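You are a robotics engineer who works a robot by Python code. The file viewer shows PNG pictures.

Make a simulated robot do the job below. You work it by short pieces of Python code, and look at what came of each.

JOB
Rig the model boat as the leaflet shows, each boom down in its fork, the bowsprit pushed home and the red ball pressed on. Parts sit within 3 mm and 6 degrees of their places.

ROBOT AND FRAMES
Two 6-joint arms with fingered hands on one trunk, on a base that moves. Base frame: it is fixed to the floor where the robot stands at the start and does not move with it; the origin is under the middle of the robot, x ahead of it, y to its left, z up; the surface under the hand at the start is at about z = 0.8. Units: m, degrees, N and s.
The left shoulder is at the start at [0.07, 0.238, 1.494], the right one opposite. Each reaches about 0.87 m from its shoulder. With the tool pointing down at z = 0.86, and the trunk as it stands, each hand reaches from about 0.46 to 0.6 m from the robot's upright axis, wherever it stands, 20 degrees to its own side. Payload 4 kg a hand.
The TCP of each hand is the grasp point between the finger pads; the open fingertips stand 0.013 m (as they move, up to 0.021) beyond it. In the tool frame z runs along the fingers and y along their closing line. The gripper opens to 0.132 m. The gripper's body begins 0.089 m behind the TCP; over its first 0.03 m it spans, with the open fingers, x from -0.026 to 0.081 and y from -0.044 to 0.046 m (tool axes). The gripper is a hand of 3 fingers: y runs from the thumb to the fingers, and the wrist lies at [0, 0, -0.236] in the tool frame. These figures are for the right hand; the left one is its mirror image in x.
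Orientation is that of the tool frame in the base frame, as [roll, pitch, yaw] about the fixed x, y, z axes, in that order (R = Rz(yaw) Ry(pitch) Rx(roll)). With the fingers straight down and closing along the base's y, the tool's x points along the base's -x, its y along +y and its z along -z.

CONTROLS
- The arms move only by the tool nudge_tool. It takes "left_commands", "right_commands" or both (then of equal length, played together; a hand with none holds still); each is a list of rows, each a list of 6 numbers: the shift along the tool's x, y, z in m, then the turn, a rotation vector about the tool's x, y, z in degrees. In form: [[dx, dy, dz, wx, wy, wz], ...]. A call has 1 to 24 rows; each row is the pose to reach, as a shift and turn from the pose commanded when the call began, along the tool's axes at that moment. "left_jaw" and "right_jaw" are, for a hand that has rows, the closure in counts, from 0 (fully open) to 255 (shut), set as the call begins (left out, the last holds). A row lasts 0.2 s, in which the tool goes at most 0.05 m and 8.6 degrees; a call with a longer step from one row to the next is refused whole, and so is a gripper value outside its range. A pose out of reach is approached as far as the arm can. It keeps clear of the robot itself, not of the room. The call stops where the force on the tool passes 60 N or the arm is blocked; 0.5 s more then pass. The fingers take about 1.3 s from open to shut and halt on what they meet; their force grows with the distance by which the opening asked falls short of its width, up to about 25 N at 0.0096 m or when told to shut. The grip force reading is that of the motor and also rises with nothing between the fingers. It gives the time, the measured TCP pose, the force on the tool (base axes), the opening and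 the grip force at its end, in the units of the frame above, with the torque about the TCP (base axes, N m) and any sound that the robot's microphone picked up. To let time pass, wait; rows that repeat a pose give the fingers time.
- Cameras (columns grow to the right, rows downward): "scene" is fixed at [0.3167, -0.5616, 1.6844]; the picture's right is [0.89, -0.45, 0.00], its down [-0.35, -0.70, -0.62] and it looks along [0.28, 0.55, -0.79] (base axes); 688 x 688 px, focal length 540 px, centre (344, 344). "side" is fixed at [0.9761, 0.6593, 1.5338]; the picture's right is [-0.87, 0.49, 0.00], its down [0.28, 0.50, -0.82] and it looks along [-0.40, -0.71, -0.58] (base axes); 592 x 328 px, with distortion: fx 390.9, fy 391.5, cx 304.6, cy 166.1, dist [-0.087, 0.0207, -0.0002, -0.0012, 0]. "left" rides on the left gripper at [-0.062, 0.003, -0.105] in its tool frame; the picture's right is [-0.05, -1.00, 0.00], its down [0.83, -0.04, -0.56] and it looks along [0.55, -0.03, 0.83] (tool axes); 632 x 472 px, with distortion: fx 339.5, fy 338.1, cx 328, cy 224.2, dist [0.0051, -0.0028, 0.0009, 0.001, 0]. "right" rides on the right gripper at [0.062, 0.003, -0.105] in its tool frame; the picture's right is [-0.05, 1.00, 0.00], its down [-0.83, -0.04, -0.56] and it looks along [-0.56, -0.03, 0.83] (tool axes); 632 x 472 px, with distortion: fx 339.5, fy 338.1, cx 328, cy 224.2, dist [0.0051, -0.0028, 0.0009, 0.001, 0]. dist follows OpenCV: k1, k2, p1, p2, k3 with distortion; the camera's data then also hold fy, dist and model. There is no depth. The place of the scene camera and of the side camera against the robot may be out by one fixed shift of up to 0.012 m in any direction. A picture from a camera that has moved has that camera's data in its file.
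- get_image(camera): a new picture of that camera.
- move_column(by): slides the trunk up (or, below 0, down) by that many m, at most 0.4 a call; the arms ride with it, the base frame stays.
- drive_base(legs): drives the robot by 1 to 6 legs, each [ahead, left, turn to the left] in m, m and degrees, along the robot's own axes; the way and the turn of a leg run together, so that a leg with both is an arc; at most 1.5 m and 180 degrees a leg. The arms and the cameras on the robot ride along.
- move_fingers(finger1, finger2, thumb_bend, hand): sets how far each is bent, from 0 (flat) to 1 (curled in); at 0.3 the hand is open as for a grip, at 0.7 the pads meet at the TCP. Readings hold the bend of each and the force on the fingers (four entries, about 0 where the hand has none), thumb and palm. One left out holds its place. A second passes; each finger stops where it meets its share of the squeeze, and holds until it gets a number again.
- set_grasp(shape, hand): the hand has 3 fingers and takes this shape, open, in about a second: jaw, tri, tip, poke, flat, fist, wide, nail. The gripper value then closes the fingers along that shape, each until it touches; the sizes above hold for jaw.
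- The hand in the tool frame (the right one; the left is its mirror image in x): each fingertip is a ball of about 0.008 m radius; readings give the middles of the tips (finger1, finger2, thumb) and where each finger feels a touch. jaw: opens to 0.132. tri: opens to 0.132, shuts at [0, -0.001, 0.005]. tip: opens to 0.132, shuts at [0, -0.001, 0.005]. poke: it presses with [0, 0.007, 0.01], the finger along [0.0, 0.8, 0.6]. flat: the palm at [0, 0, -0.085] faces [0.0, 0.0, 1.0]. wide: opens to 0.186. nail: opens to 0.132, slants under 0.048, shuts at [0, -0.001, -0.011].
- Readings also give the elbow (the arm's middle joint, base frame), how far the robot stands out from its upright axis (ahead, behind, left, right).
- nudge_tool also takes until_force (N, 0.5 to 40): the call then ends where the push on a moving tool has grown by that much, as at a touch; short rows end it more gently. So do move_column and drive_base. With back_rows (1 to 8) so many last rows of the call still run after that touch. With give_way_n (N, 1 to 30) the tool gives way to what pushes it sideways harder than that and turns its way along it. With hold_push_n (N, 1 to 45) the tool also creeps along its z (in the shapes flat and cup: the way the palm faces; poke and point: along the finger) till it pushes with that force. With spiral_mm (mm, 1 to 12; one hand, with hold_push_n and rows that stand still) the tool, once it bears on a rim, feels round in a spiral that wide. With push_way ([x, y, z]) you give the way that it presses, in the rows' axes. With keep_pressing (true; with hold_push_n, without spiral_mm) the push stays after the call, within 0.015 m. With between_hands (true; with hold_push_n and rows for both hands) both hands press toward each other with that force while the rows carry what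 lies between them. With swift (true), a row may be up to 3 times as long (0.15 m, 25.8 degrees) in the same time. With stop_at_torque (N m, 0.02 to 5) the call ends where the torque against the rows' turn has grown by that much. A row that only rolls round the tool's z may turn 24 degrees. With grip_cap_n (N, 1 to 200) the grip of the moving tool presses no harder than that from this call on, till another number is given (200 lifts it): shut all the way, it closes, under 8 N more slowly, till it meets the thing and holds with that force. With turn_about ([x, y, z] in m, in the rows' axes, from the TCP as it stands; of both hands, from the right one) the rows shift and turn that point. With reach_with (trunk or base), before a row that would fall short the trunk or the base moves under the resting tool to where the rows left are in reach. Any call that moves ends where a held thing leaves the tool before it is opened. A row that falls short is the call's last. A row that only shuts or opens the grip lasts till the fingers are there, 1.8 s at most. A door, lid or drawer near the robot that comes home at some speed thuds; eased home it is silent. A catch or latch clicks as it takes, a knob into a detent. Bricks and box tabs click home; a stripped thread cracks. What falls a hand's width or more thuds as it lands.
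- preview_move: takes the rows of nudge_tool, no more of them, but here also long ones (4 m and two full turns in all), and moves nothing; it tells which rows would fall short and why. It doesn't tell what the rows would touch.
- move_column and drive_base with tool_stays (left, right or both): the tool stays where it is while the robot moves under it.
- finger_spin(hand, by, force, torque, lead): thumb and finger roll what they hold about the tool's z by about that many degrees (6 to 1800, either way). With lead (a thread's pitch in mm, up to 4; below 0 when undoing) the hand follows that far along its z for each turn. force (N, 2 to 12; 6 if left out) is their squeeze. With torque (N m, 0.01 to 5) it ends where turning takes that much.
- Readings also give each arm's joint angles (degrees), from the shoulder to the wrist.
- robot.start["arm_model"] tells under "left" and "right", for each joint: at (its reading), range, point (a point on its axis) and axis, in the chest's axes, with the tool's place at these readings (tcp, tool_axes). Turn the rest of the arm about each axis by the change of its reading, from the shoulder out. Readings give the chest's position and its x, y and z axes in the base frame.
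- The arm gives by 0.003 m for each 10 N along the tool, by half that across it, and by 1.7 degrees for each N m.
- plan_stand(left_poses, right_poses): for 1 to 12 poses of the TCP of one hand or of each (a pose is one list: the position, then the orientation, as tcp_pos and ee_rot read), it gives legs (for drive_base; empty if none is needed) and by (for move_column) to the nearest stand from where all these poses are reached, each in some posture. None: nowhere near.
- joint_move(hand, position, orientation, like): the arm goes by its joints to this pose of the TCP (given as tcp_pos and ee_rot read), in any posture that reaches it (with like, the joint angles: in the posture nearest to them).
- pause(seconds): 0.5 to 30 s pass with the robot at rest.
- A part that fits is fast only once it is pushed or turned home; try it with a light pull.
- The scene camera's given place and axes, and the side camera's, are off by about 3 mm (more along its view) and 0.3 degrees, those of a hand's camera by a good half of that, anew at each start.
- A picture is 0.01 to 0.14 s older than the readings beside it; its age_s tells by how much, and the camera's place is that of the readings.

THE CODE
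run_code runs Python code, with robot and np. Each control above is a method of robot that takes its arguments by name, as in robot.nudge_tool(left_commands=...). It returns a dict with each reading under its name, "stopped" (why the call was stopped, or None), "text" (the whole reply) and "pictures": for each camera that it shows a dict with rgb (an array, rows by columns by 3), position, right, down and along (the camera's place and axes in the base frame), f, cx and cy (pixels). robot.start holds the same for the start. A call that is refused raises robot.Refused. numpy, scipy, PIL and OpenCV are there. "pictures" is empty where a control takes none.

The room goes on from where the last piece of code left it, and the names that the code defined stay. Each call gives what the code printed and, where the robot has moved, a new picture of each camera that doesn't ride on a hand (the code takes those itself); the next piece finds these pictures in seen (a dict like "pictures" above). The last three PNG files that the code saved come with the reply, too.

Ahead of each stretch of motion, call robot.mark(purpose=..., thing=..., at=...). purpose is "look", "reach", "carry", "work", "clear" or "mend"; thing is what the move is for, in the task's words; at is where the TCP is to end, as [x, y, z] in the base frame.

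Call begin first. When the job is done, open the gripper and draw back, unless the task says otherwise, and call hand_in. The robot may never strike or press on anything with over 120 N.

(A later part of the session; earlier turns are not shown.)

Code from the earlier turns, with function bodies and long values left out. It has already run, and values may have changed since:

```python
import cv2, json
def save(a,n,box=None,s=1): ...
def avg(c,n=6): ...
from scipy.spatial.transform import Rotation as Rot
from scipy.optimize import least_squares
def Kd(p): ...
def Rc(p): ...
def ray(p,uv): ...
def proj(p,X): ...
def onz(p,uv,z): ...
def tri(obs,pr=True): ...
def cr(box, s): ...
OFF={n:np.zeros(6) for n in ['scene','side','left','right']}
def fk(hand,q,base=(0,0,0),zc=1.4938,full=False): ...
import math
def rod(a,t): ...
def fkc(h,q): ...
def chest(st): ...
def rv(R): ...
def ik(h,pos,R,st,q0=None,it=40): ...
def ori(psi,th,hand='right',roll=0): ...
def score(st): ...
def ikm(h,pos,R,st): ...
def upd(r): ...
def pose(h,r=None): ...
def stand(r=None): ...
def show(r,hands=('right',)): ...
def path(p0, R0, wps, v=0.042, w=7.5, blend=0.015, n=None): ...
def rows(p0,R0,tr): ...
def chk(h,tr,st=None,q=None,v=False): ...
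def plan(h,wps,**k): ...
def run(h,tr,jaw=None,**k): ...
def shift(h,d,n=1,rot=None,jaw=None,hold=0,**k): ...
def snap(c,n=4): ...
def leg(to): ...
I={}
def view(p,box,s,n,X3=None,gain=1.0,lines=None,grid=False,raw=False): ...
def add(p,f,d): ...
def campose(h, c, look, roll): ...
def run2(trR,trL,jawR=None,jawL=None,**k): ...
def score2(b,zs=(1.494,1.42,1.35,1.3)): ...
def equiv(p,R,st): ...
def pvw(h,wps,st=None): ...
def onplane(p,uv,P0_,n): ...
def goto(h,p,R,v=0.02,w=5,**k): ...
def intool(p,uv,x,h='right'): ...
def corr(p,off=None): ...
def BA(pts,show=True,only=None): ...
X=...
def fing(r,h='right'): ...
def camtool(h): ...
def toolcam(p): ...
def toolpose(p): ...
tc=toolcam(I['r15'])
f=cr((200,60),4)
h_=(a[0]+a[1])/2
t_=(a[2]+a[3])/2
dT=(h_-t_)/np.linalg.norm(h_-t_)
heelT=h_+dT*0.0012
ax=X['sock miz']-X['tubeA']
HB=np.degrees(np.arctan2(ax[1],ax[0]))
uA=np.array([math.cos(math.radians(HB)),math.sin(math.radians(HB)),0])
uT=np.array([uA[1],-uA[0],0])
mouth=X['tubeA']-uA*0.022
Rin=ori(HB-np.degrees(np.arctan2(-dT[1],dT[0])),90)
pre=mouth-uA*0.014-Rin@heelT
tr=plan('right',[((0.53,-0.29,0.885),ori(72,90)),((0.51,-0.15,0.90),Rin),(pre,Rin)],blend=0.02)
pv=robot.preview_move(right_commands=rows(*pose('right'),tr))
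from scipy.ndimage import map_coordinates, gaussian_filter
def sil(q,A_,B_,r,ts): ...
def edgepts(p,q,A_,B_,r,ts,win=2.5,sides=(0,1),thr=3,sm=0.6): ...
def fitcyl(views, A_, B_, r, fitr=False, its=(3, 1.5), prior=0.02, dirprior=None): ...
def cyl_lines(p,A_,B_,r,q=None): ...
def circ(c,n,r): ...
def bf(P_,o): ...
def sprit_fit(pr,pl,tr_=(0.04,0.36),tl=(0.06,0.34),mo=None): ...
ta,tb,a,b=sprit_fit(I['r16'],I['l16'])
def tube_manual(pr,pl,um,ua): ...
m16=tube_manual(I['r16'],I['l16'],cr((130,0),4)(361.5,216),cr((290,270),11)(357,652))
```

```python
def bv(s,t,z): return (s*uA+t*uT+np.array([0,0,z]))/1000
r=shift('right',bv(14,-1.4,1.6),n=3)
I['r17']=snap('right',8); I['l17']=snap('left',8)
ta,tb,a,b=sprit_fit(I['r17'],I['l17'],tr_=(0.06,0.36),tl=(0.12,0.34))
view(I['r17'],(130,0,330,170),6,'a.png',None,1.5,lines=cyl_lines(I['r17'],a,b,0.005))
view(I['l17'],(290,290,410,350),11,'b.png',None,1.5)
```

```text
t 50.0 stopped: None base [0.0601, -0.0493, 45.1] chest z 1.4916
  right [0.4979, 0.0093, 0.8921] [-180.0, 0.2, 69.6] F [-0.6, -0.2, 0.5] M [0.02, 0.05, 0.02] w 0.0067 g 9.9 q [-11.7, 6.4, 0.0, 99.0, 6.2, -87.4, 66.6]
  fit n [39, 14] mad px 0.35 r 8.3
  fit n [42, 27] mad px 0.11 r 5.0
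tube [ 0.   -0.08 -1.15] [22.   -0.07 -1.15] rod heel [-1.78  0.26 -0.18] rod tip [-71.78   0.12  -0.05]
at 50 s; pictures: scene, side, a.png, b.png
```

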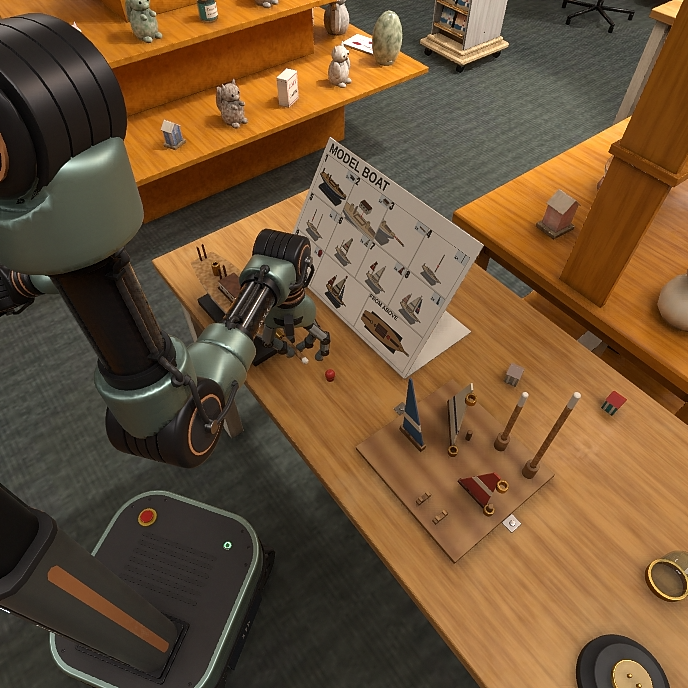

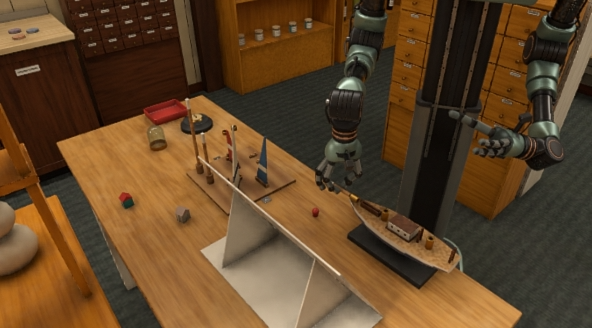

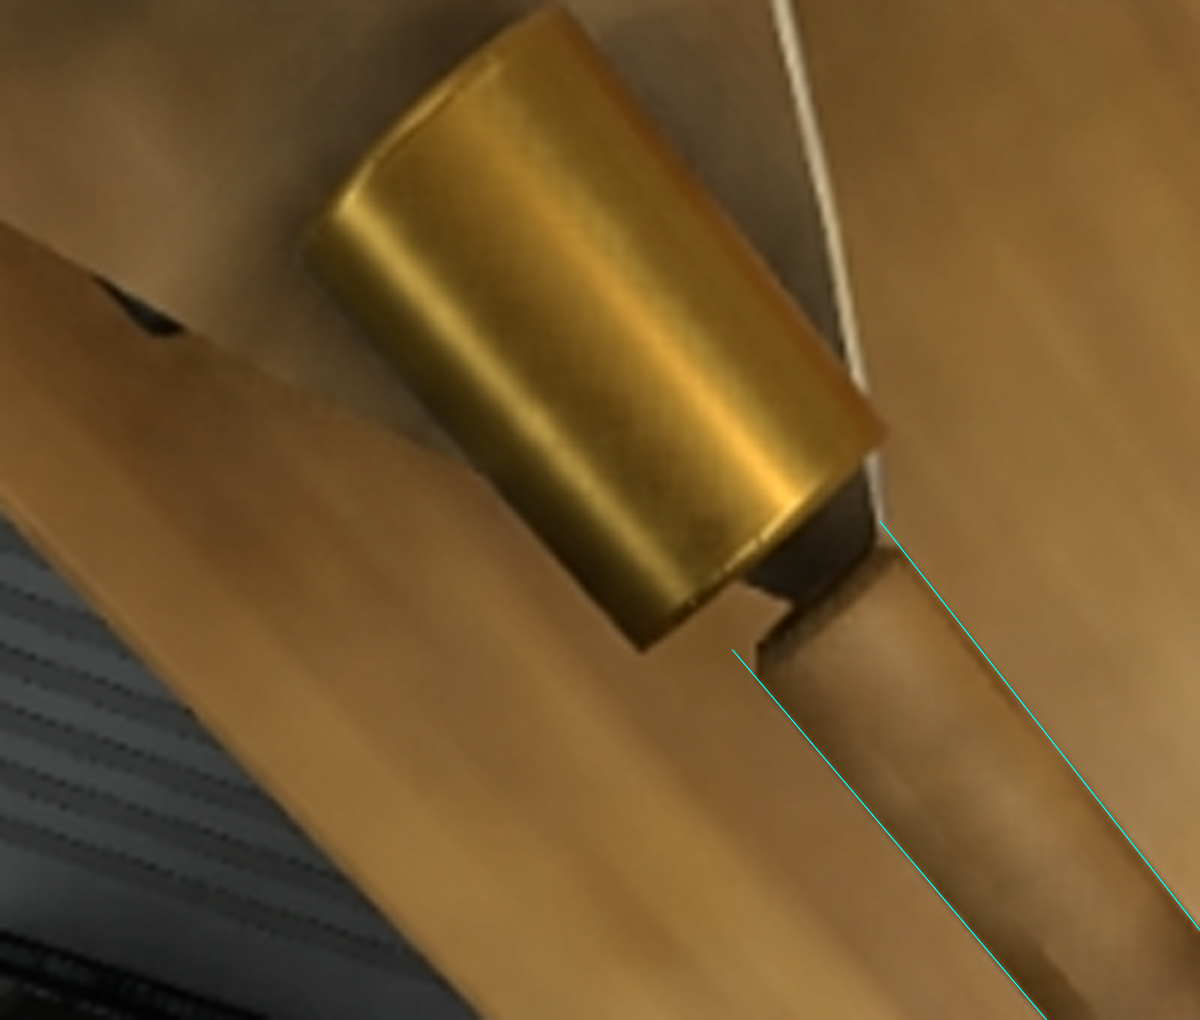

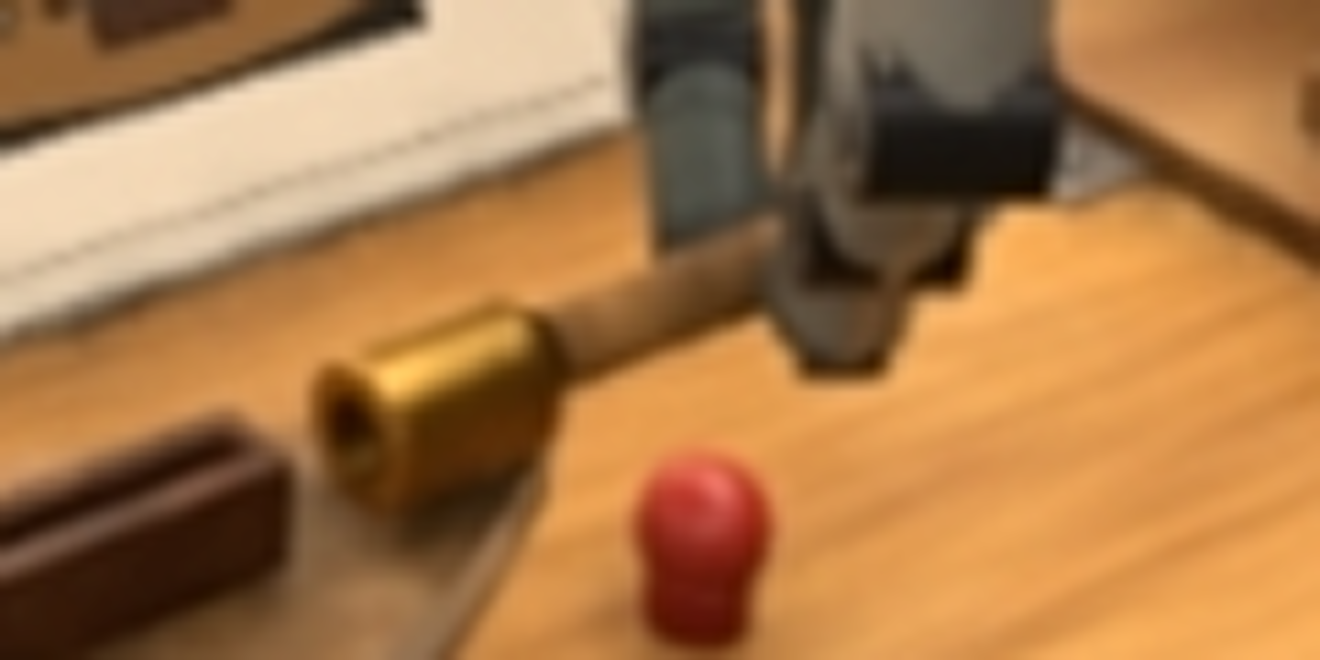

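```python
m17=tube_manual(I['r17'],I['l17'],cr((130,0),6)(766,541),cr((290,270),11)(357,652))
print('heel',bf(a,m17),'tip',bf(b,m17))
robot.mark(purpose='work',thing='bowsprit',at=[0.492,0.036,0.892])
pIns=pose('right')[0]
r=shift('right',bv(14,-0.1,0.2),n=7,until_force=3); fing(r); print(bf(pose('right')[0],pIns))
print([l for l in r['text'].split('\n') if 'sound' in l or 'heard' in l])
I['r18']=snap('right',6); I['l18']=snap('left',8)
view(I['r18'],(130,0,450,280),4,'a.png',None,1.5)
view(I['l18'],(290,290,410,350),11,'b.png',None,1.5)
```

```text
res [ 0.0243  0.2943 -1.2012  0.2135]
heel [-2.72  0.13 -0.18] tip [-72.72  -0.01  -0.05]
t 51.7 stopped: None base [0.0601, -0.0493, 45.1] chest z 1.4916
  right [0.4948, 0.0227, 0.8941] [-180.0, 0.2, 69.6] F [-0.9, 0.2, 0.0] M [-0.06, -0.01, -0.02] w 0.0067 g 9.4 q [-10.4, 3.9, 0.0, 98.2, 3.7, -88.0, 66.1]
  tips [[0.0116, 0.012, 0.0032], [-0.0122, 0.0463, 0.0046], [0.0006, -0.0062, 0.0004]] touch [[0.0086, 0.0069, 0.0022], None, [0.0043, -0.0015, 0.0009]] ff [9.3, 0.0, 0.1, 0.0, 9.4, 0.0] bend [0.69, 0.47, 0.69]
[13.75  0.05  2.  ]
[]
at 52 s; pictures: scene, side, a.png, b.png
```

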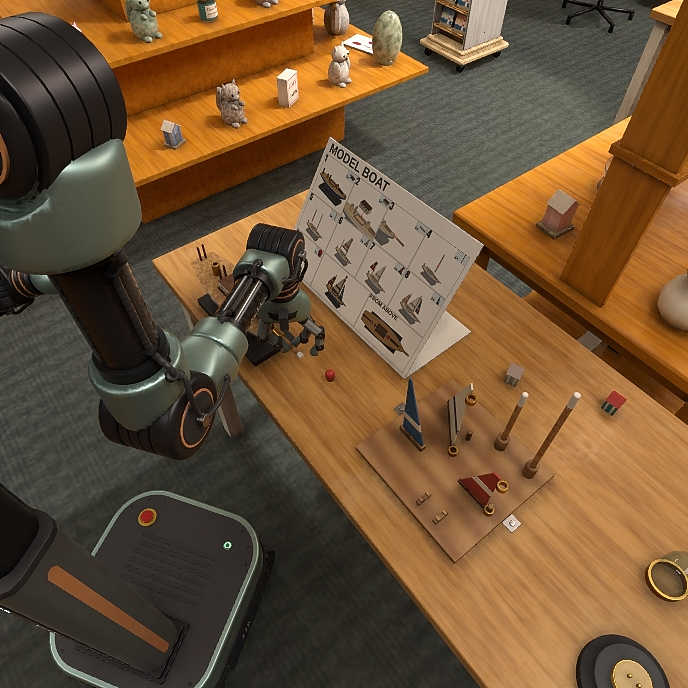

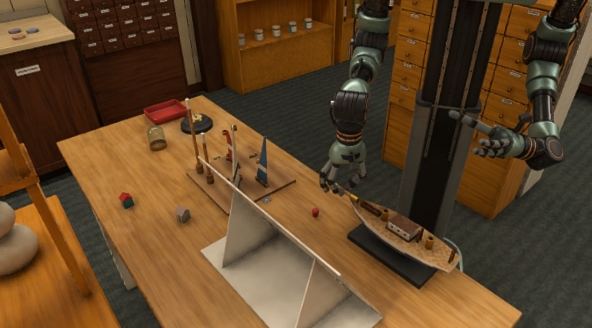

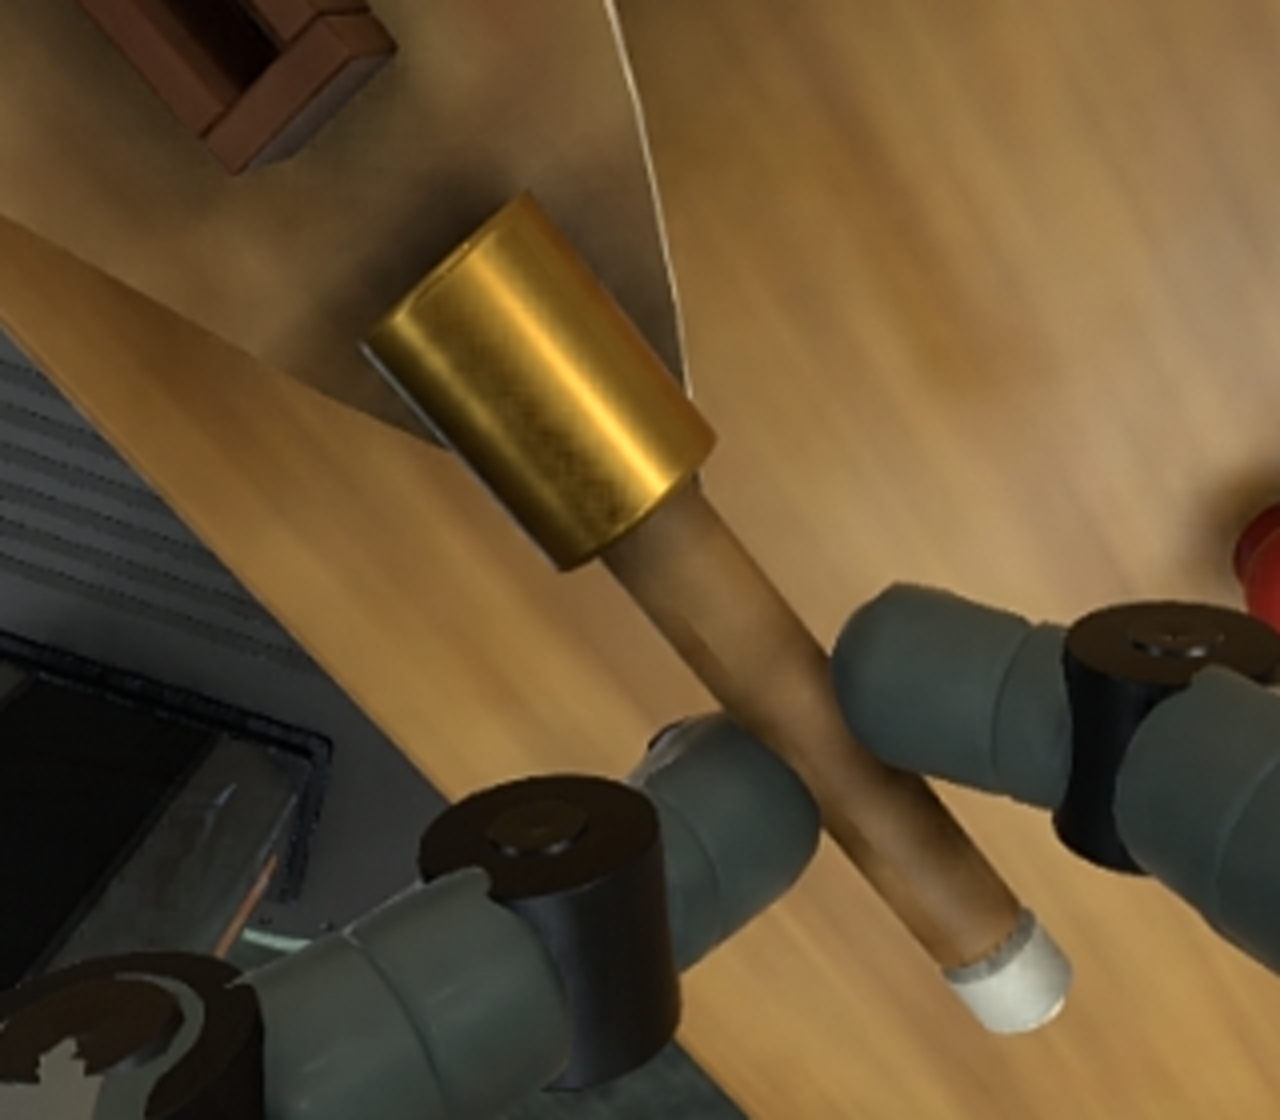

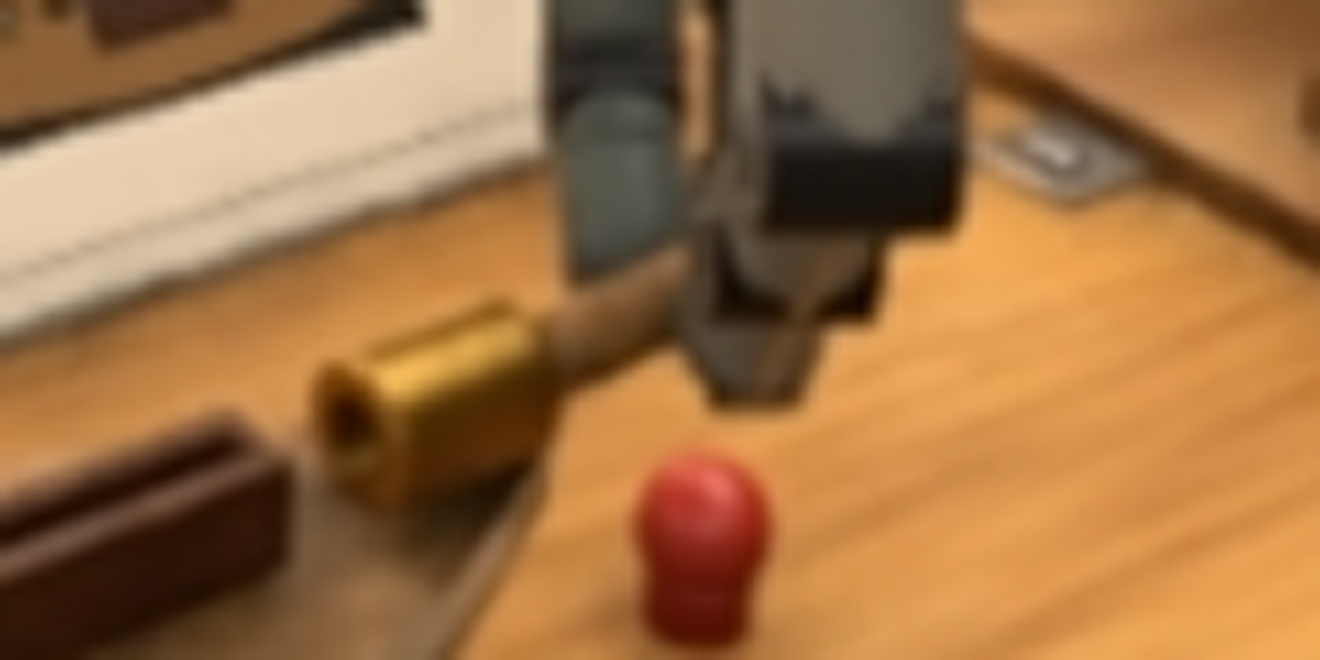

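```python
r=shift('right',bv(17,0,-1.8),n=9,until_force=3); fing(r); print(bf(pose('right')[0],pIns))
print(r['text'][-400:])
I['r19']=snap('right',6); I['l19']=snap('left',8)
view(I['r19'],(130,0,450,280),4,'a.png',None,1.5)
view(I['l19'],(290,290,410,350),11,'b.png',None,1.5)
# rectify the leaflet's top view
def rectify(p,o,ex,ey,W,H,res):
    q=corr(p); gx,gy=np.meshgrid(np.arange(W),np.arange(H)); P3=o+gx.reshape(-1,1)*res*ex+gy.reshape(-1,1)*res*ey
    uv=proj(q,P3).astype(np.float32); return cv2.remap(p['rgb'],uv[:,0].reshape(H,W),uv[:,1].reshape(H,W),cv2.INTER_CUBIC)
ex=(X['leaf TR']-X['leaf TL']); ex/=np.linalg.norm(ex); ey=X['leaf BR']-X['leaf TR']; ey-=ex*(ey@ex); ey/=np.linalg.norm(ey)
o=X['leaf BR']-ex*0.18-ey*0.10
save(np.vstack([rectify(I['l11'],o,ex,ey,1200,560,0.00015),rectify(I['s2'],o,ex,ey,1200,560,0.00015)]),'c.png')
```

```text
t 54.0 stopped: None base [0.0601, -0.0493, 45.1] chest z 1.4917
  right [0.4907, 0.0392, 0.8916] [-180.0, 0.2, 69.6] F [-0.9, -2.0, 1.4] M [0.04, -0.02, 0.0] w 0.0062 g 9.5 q [-8.7, 1.2, 0.0, 96.2, 1.1, -87.7, 65.7]
  tips [[0.0116, 0.012, 0.0032], [-0.0122, 0.0463, 0.0046], [0.0006, -0.0062, 0.0004]] touch [[0.0089, 0.0077, 0.0021], None, [0.0039, -0.0006, 0.0016]] ff [9.5, 0.0, 0.0, 0.0, 10.1, 0.1] bend [0.69, 0.47, 0.69]
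[30.75 -0.16 -0.5 ]
.2, 0.0, 96.2, 1.1, -87.7, 65.7]
right_elbow: [0.2685, -0.1816, 1.1734]
right joints allow a turn about the tool's z of: [100.0, -230.0]
trunk travel left (down, up): [-0.938, 0.002]
robot x, y, heading: [0.0601, -0.0493, 45.1]
stands out: [0.451, 0.266, 0.296, 0.319]
chest position: [0.0615, -0.0466, 1.4917]
chest axes: [[0.7057, 0.7086, -0.0009], [-0.7086, 0.7057, 0.0002], [0.0007, 0.0005, 1.0]]
at 54 s; pictures: scene, side, a.png, b.png, c.png
```

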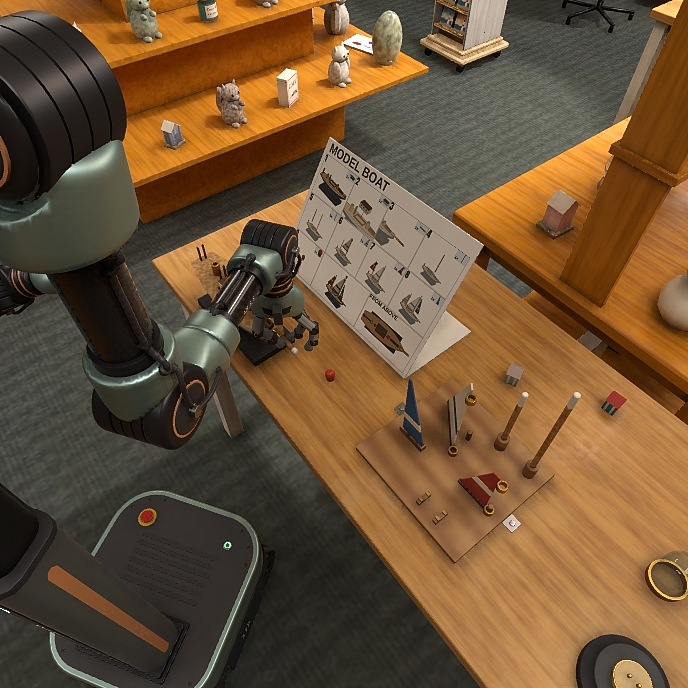

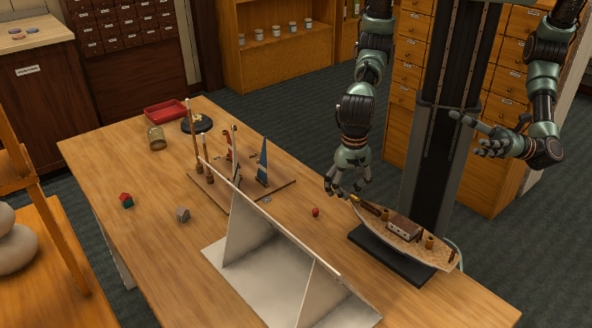

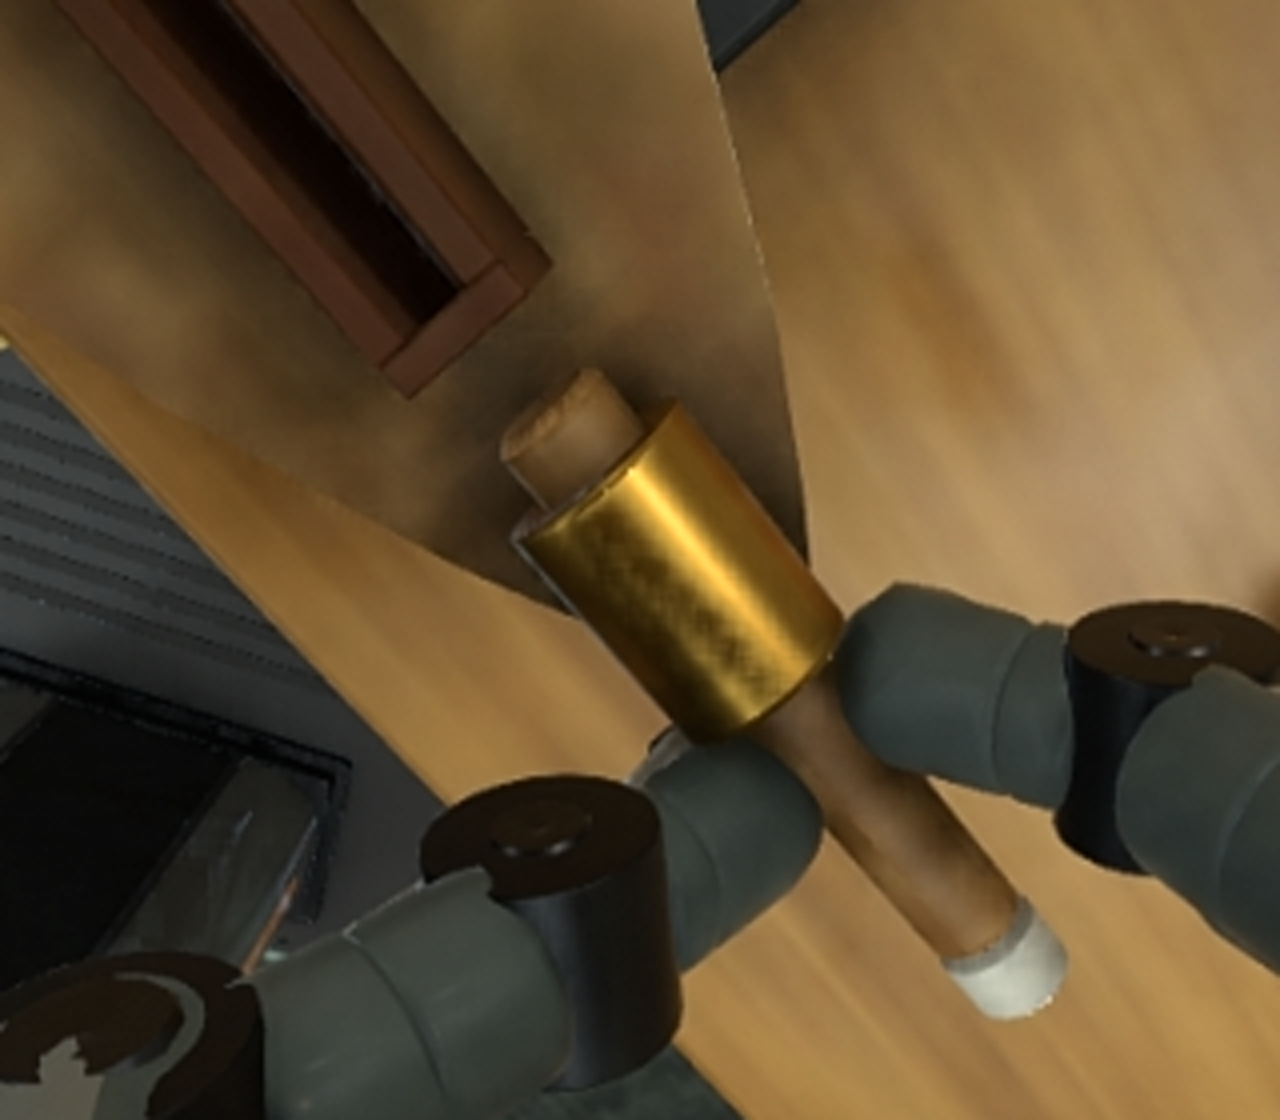

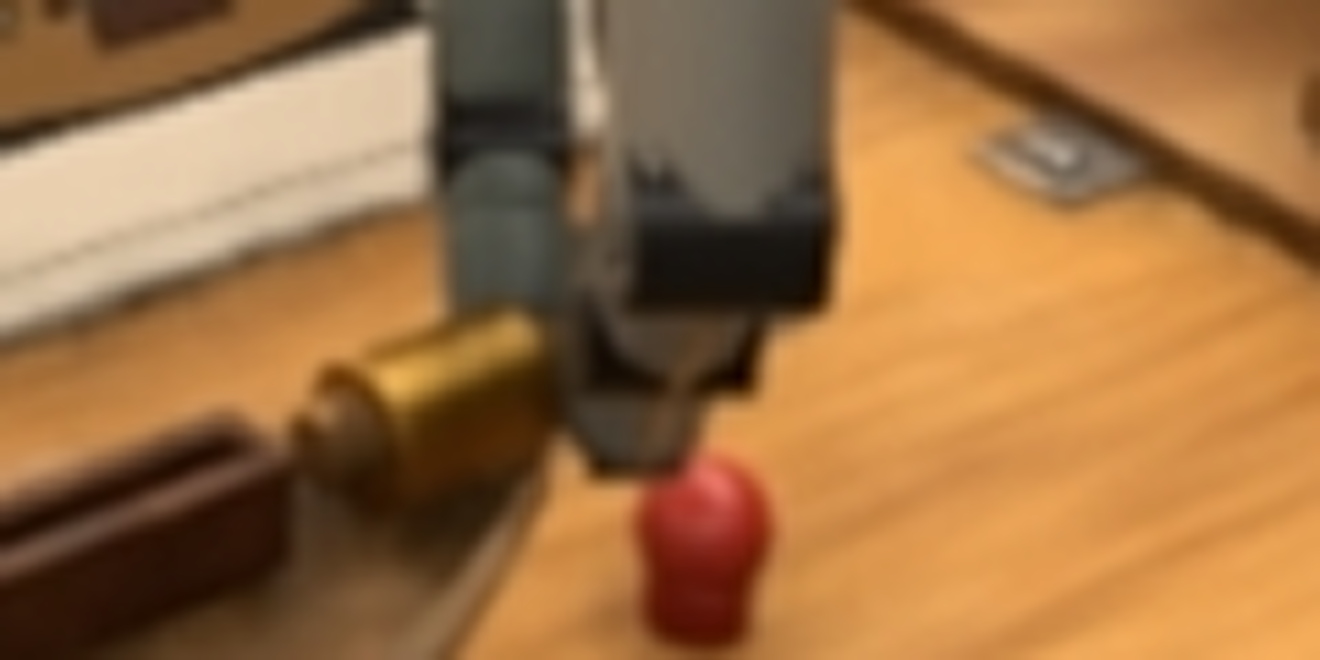

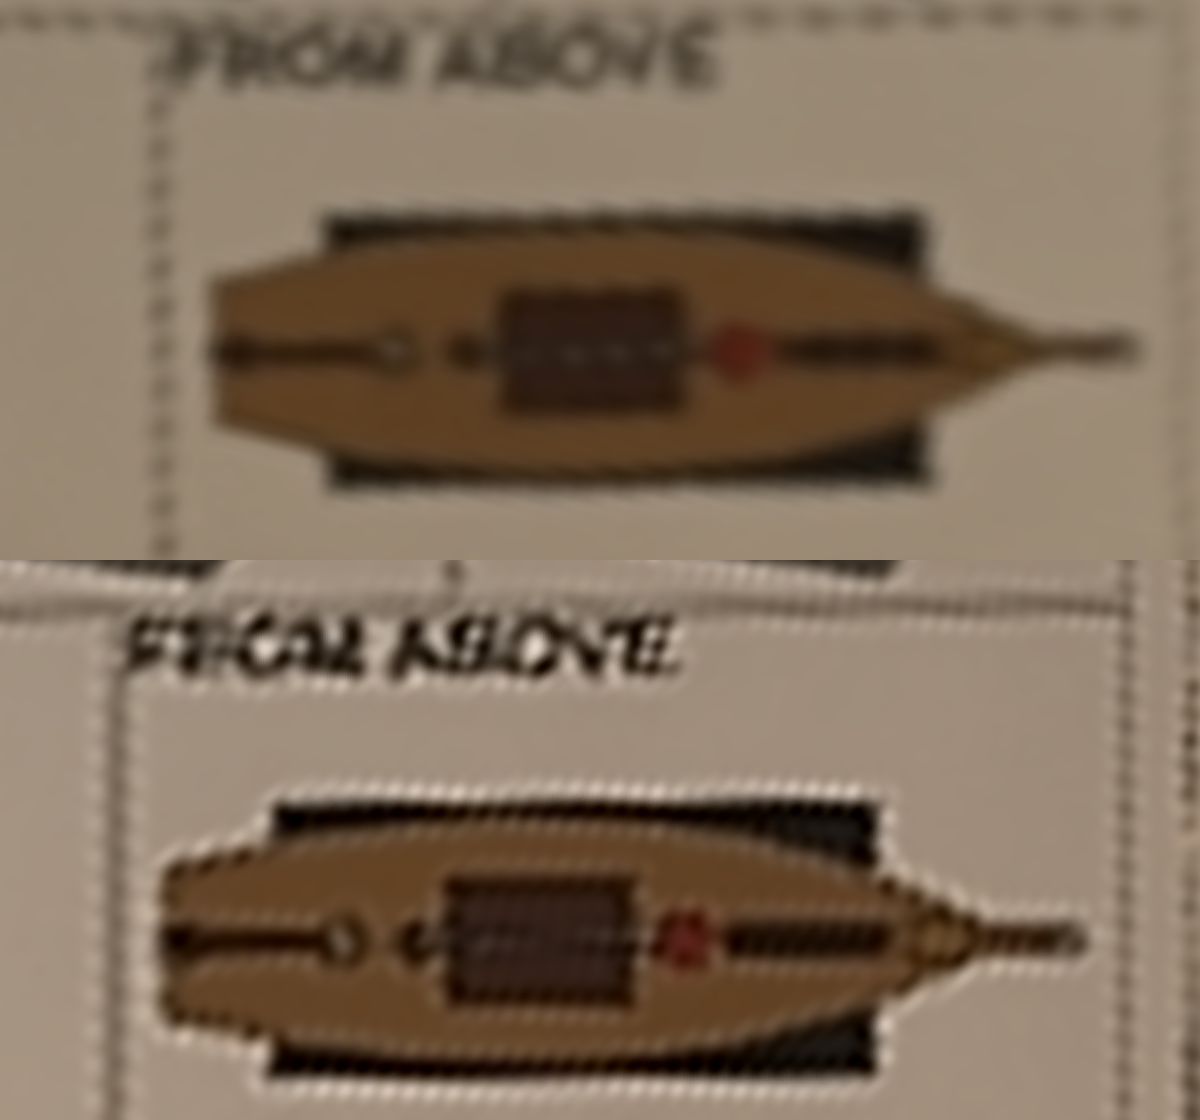

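```python
r=upd(robot.move_fingers(finger1=0.655,thumb_bend=0.655,hand='right')); fing(r)
r=shift('right',bv(-13,0,0),n=2)
I['r20']=snap('right',4)
r=upd(robot.move_fingers(finger1=0.8,thumb_bend=0.8,hand='right')); show(r); fing(r)
I['r21']=snap('right',4)
view(I['r20'],(130,0,450,280),3,'a.png',None,1.5); view(I['r21'],(130,0,450,280),3,'b.png',None,1.5)
```

```text
tips [[0.0121, 0.0162, 0.0031], [-0.0122, 0.0463, 0.0046], [-0.0004, -0.0168, 0.0026]] touch None ff [0.0, 0.0, 0.1, 0.0, 0.1, 0.1] bend [0.66, 0.47, 0.64]
t 56.0 stopped: None base [0.0601, -0.0493, 45.1] chest z 1.4916
  right [0.4942, 0.0264, 0.8905] [-180.0, 0.2, 69.6] F [-0.8, 0.0, 0.7] M [0.0, -0.01, -0.01] w 0.02 g 0.1 q [-9.9, 3.2, 0.0, 97.3, 3.1, -87.5, 66.0]
t 57.0 stopped: None base [0.0601, -0.0493, 45.1] chest z 1.4916
  right [0.4948, 0.0273, 0.8909] [-180.0, 0.2, 69.5] F [-0.8, 0.3, -0.3] M [0.01, 0.01, -0.04] w 0.0033 g 8.1 q [-9.8, 3.1, 0.0, 97.2, 3.1, -87.5, 66.0]
  tips [[0.0119, 0.0123, 0.0043], [-0.0122, 0.0463, 0.0046], [-0.0005, -0.0008, -0.0011]] touch [[0.0079, 0.0078, 0.0023], None, [0.0017, 0.0008, 0.0005]] ff [8.0, 0.0, 0.0, 0.0, 8.1, 0.0] bend [0.68, 0.47, 0.73]
at 57 s; pictures: scene, side, a.png, b.png
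```

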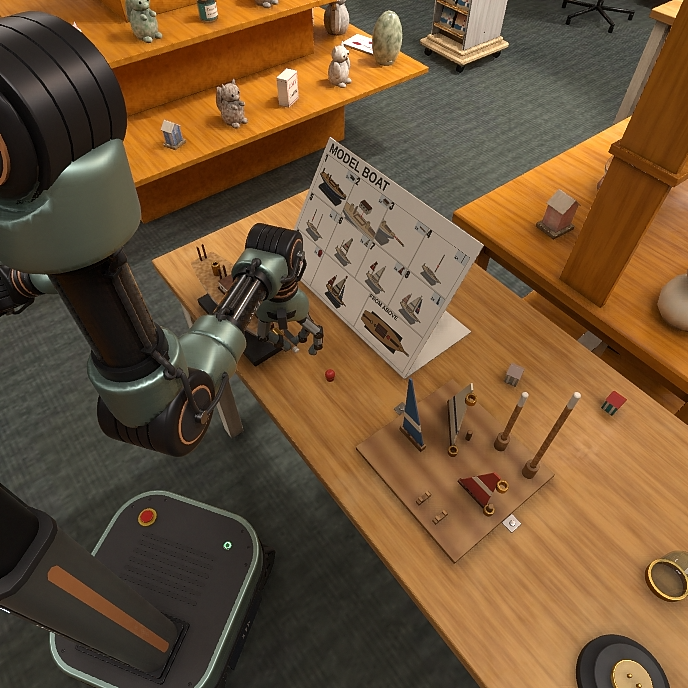

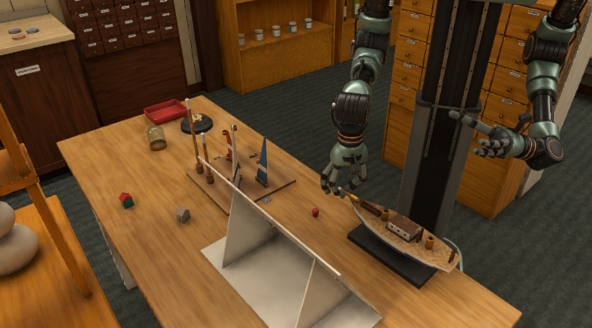

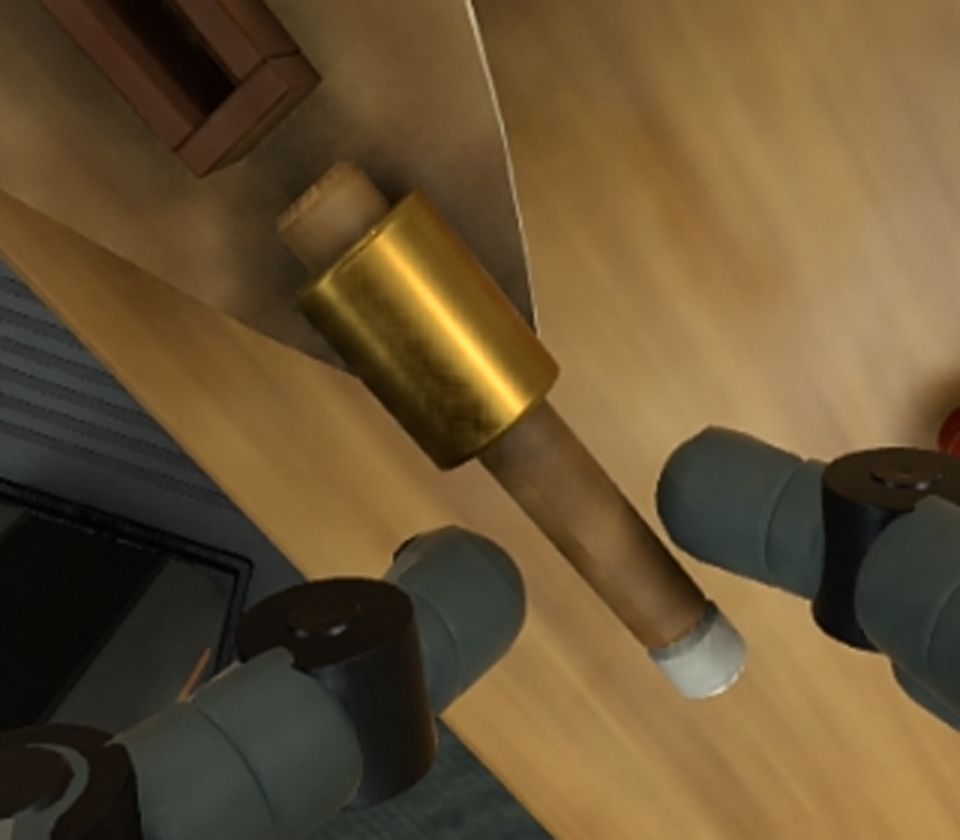

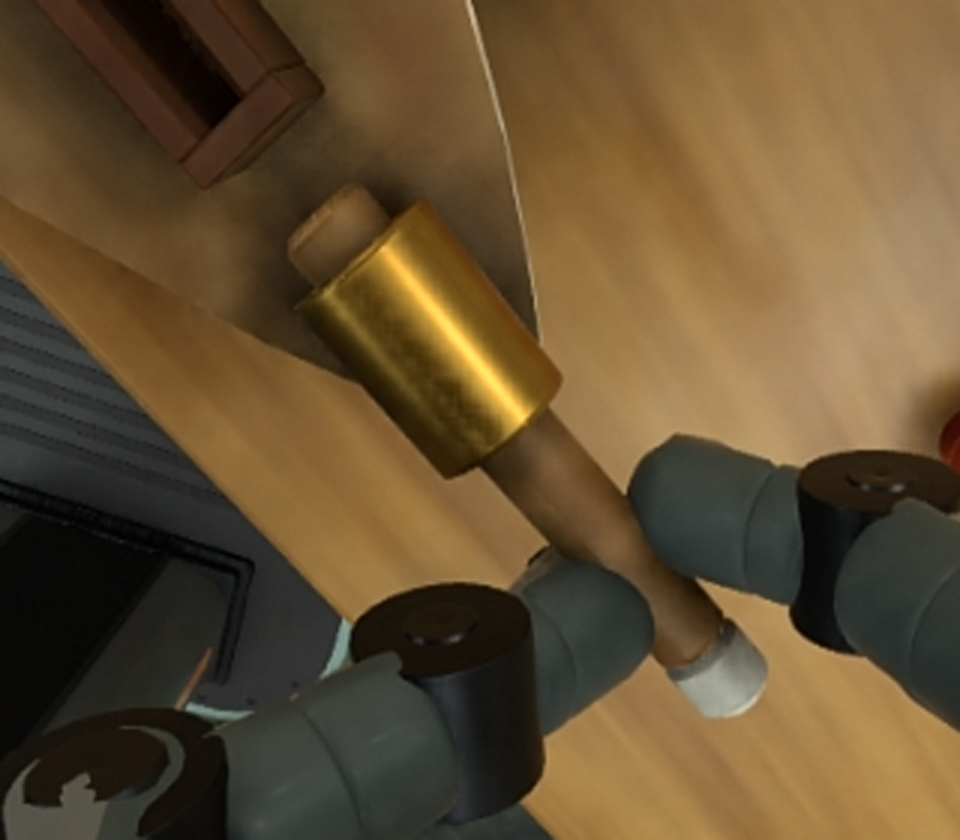

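```python
p1=pose('right')[0]
r=shift('right',bv(11,0,0),n=11,until_force=4); fing(r); print(bf(pose('right')[0],p1))
print([l for l in r['text'].split('\n') if not l.startswith(('left_','right_','chest','robot','stands','trunk'))])
I['r22']=snap('right',6); I['l22']=snap('left',8)
view(I['r22'],(130,0,450,280),4,'a.png',None,1.5)
view(I['l22'],(290,290,410,350),11,'b.png',None,1.5)
```

```text
t 60.0 stopped: stopped in row 11 (right hand): the force on the tool changed by as much as was asked; the commanded pose now lies on the row's line, as far along as the tool got base [0.0601, -0.0493, 45.1] chest z 1.4916
  right [0.4899, 0.0362, 0.8913] [-180.0, 0.2, 69.5] F [-1.5, -2.6, 0.4] M [-0.01, 0.02, -0.06] w 0.0033 g 8.8 q [-9.1, 1.7, 0.0, 96.6, 1.6, -87.7, 65.8]
  tips [[0.0123, 0.0126, 0.0043], [-0.0122, 0.0463, 0.0046], [0.0, 0.0, -0.0021]] touch [[0.0089, 0.0093, 0.002], None, [0.0019, 0.0026, 0.0002]] ff [7.5, 0.0, 0.0, 0.0, 8.8, 0.0] bend [0.67, 0.47, 0.74]
[ 9.79 -2.73  0.4 ]
['time_s: 60.0', "right joints allow a turn about the tool's z of: [100.0, -230.0]", "stopped in row 11 (right hand): the force on the tool changed by as much as was asked; the commanded pose now lies on the row's line, as far along as the tool got"]
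at 60 s; pictures: scene, side, a.png, b.png
```

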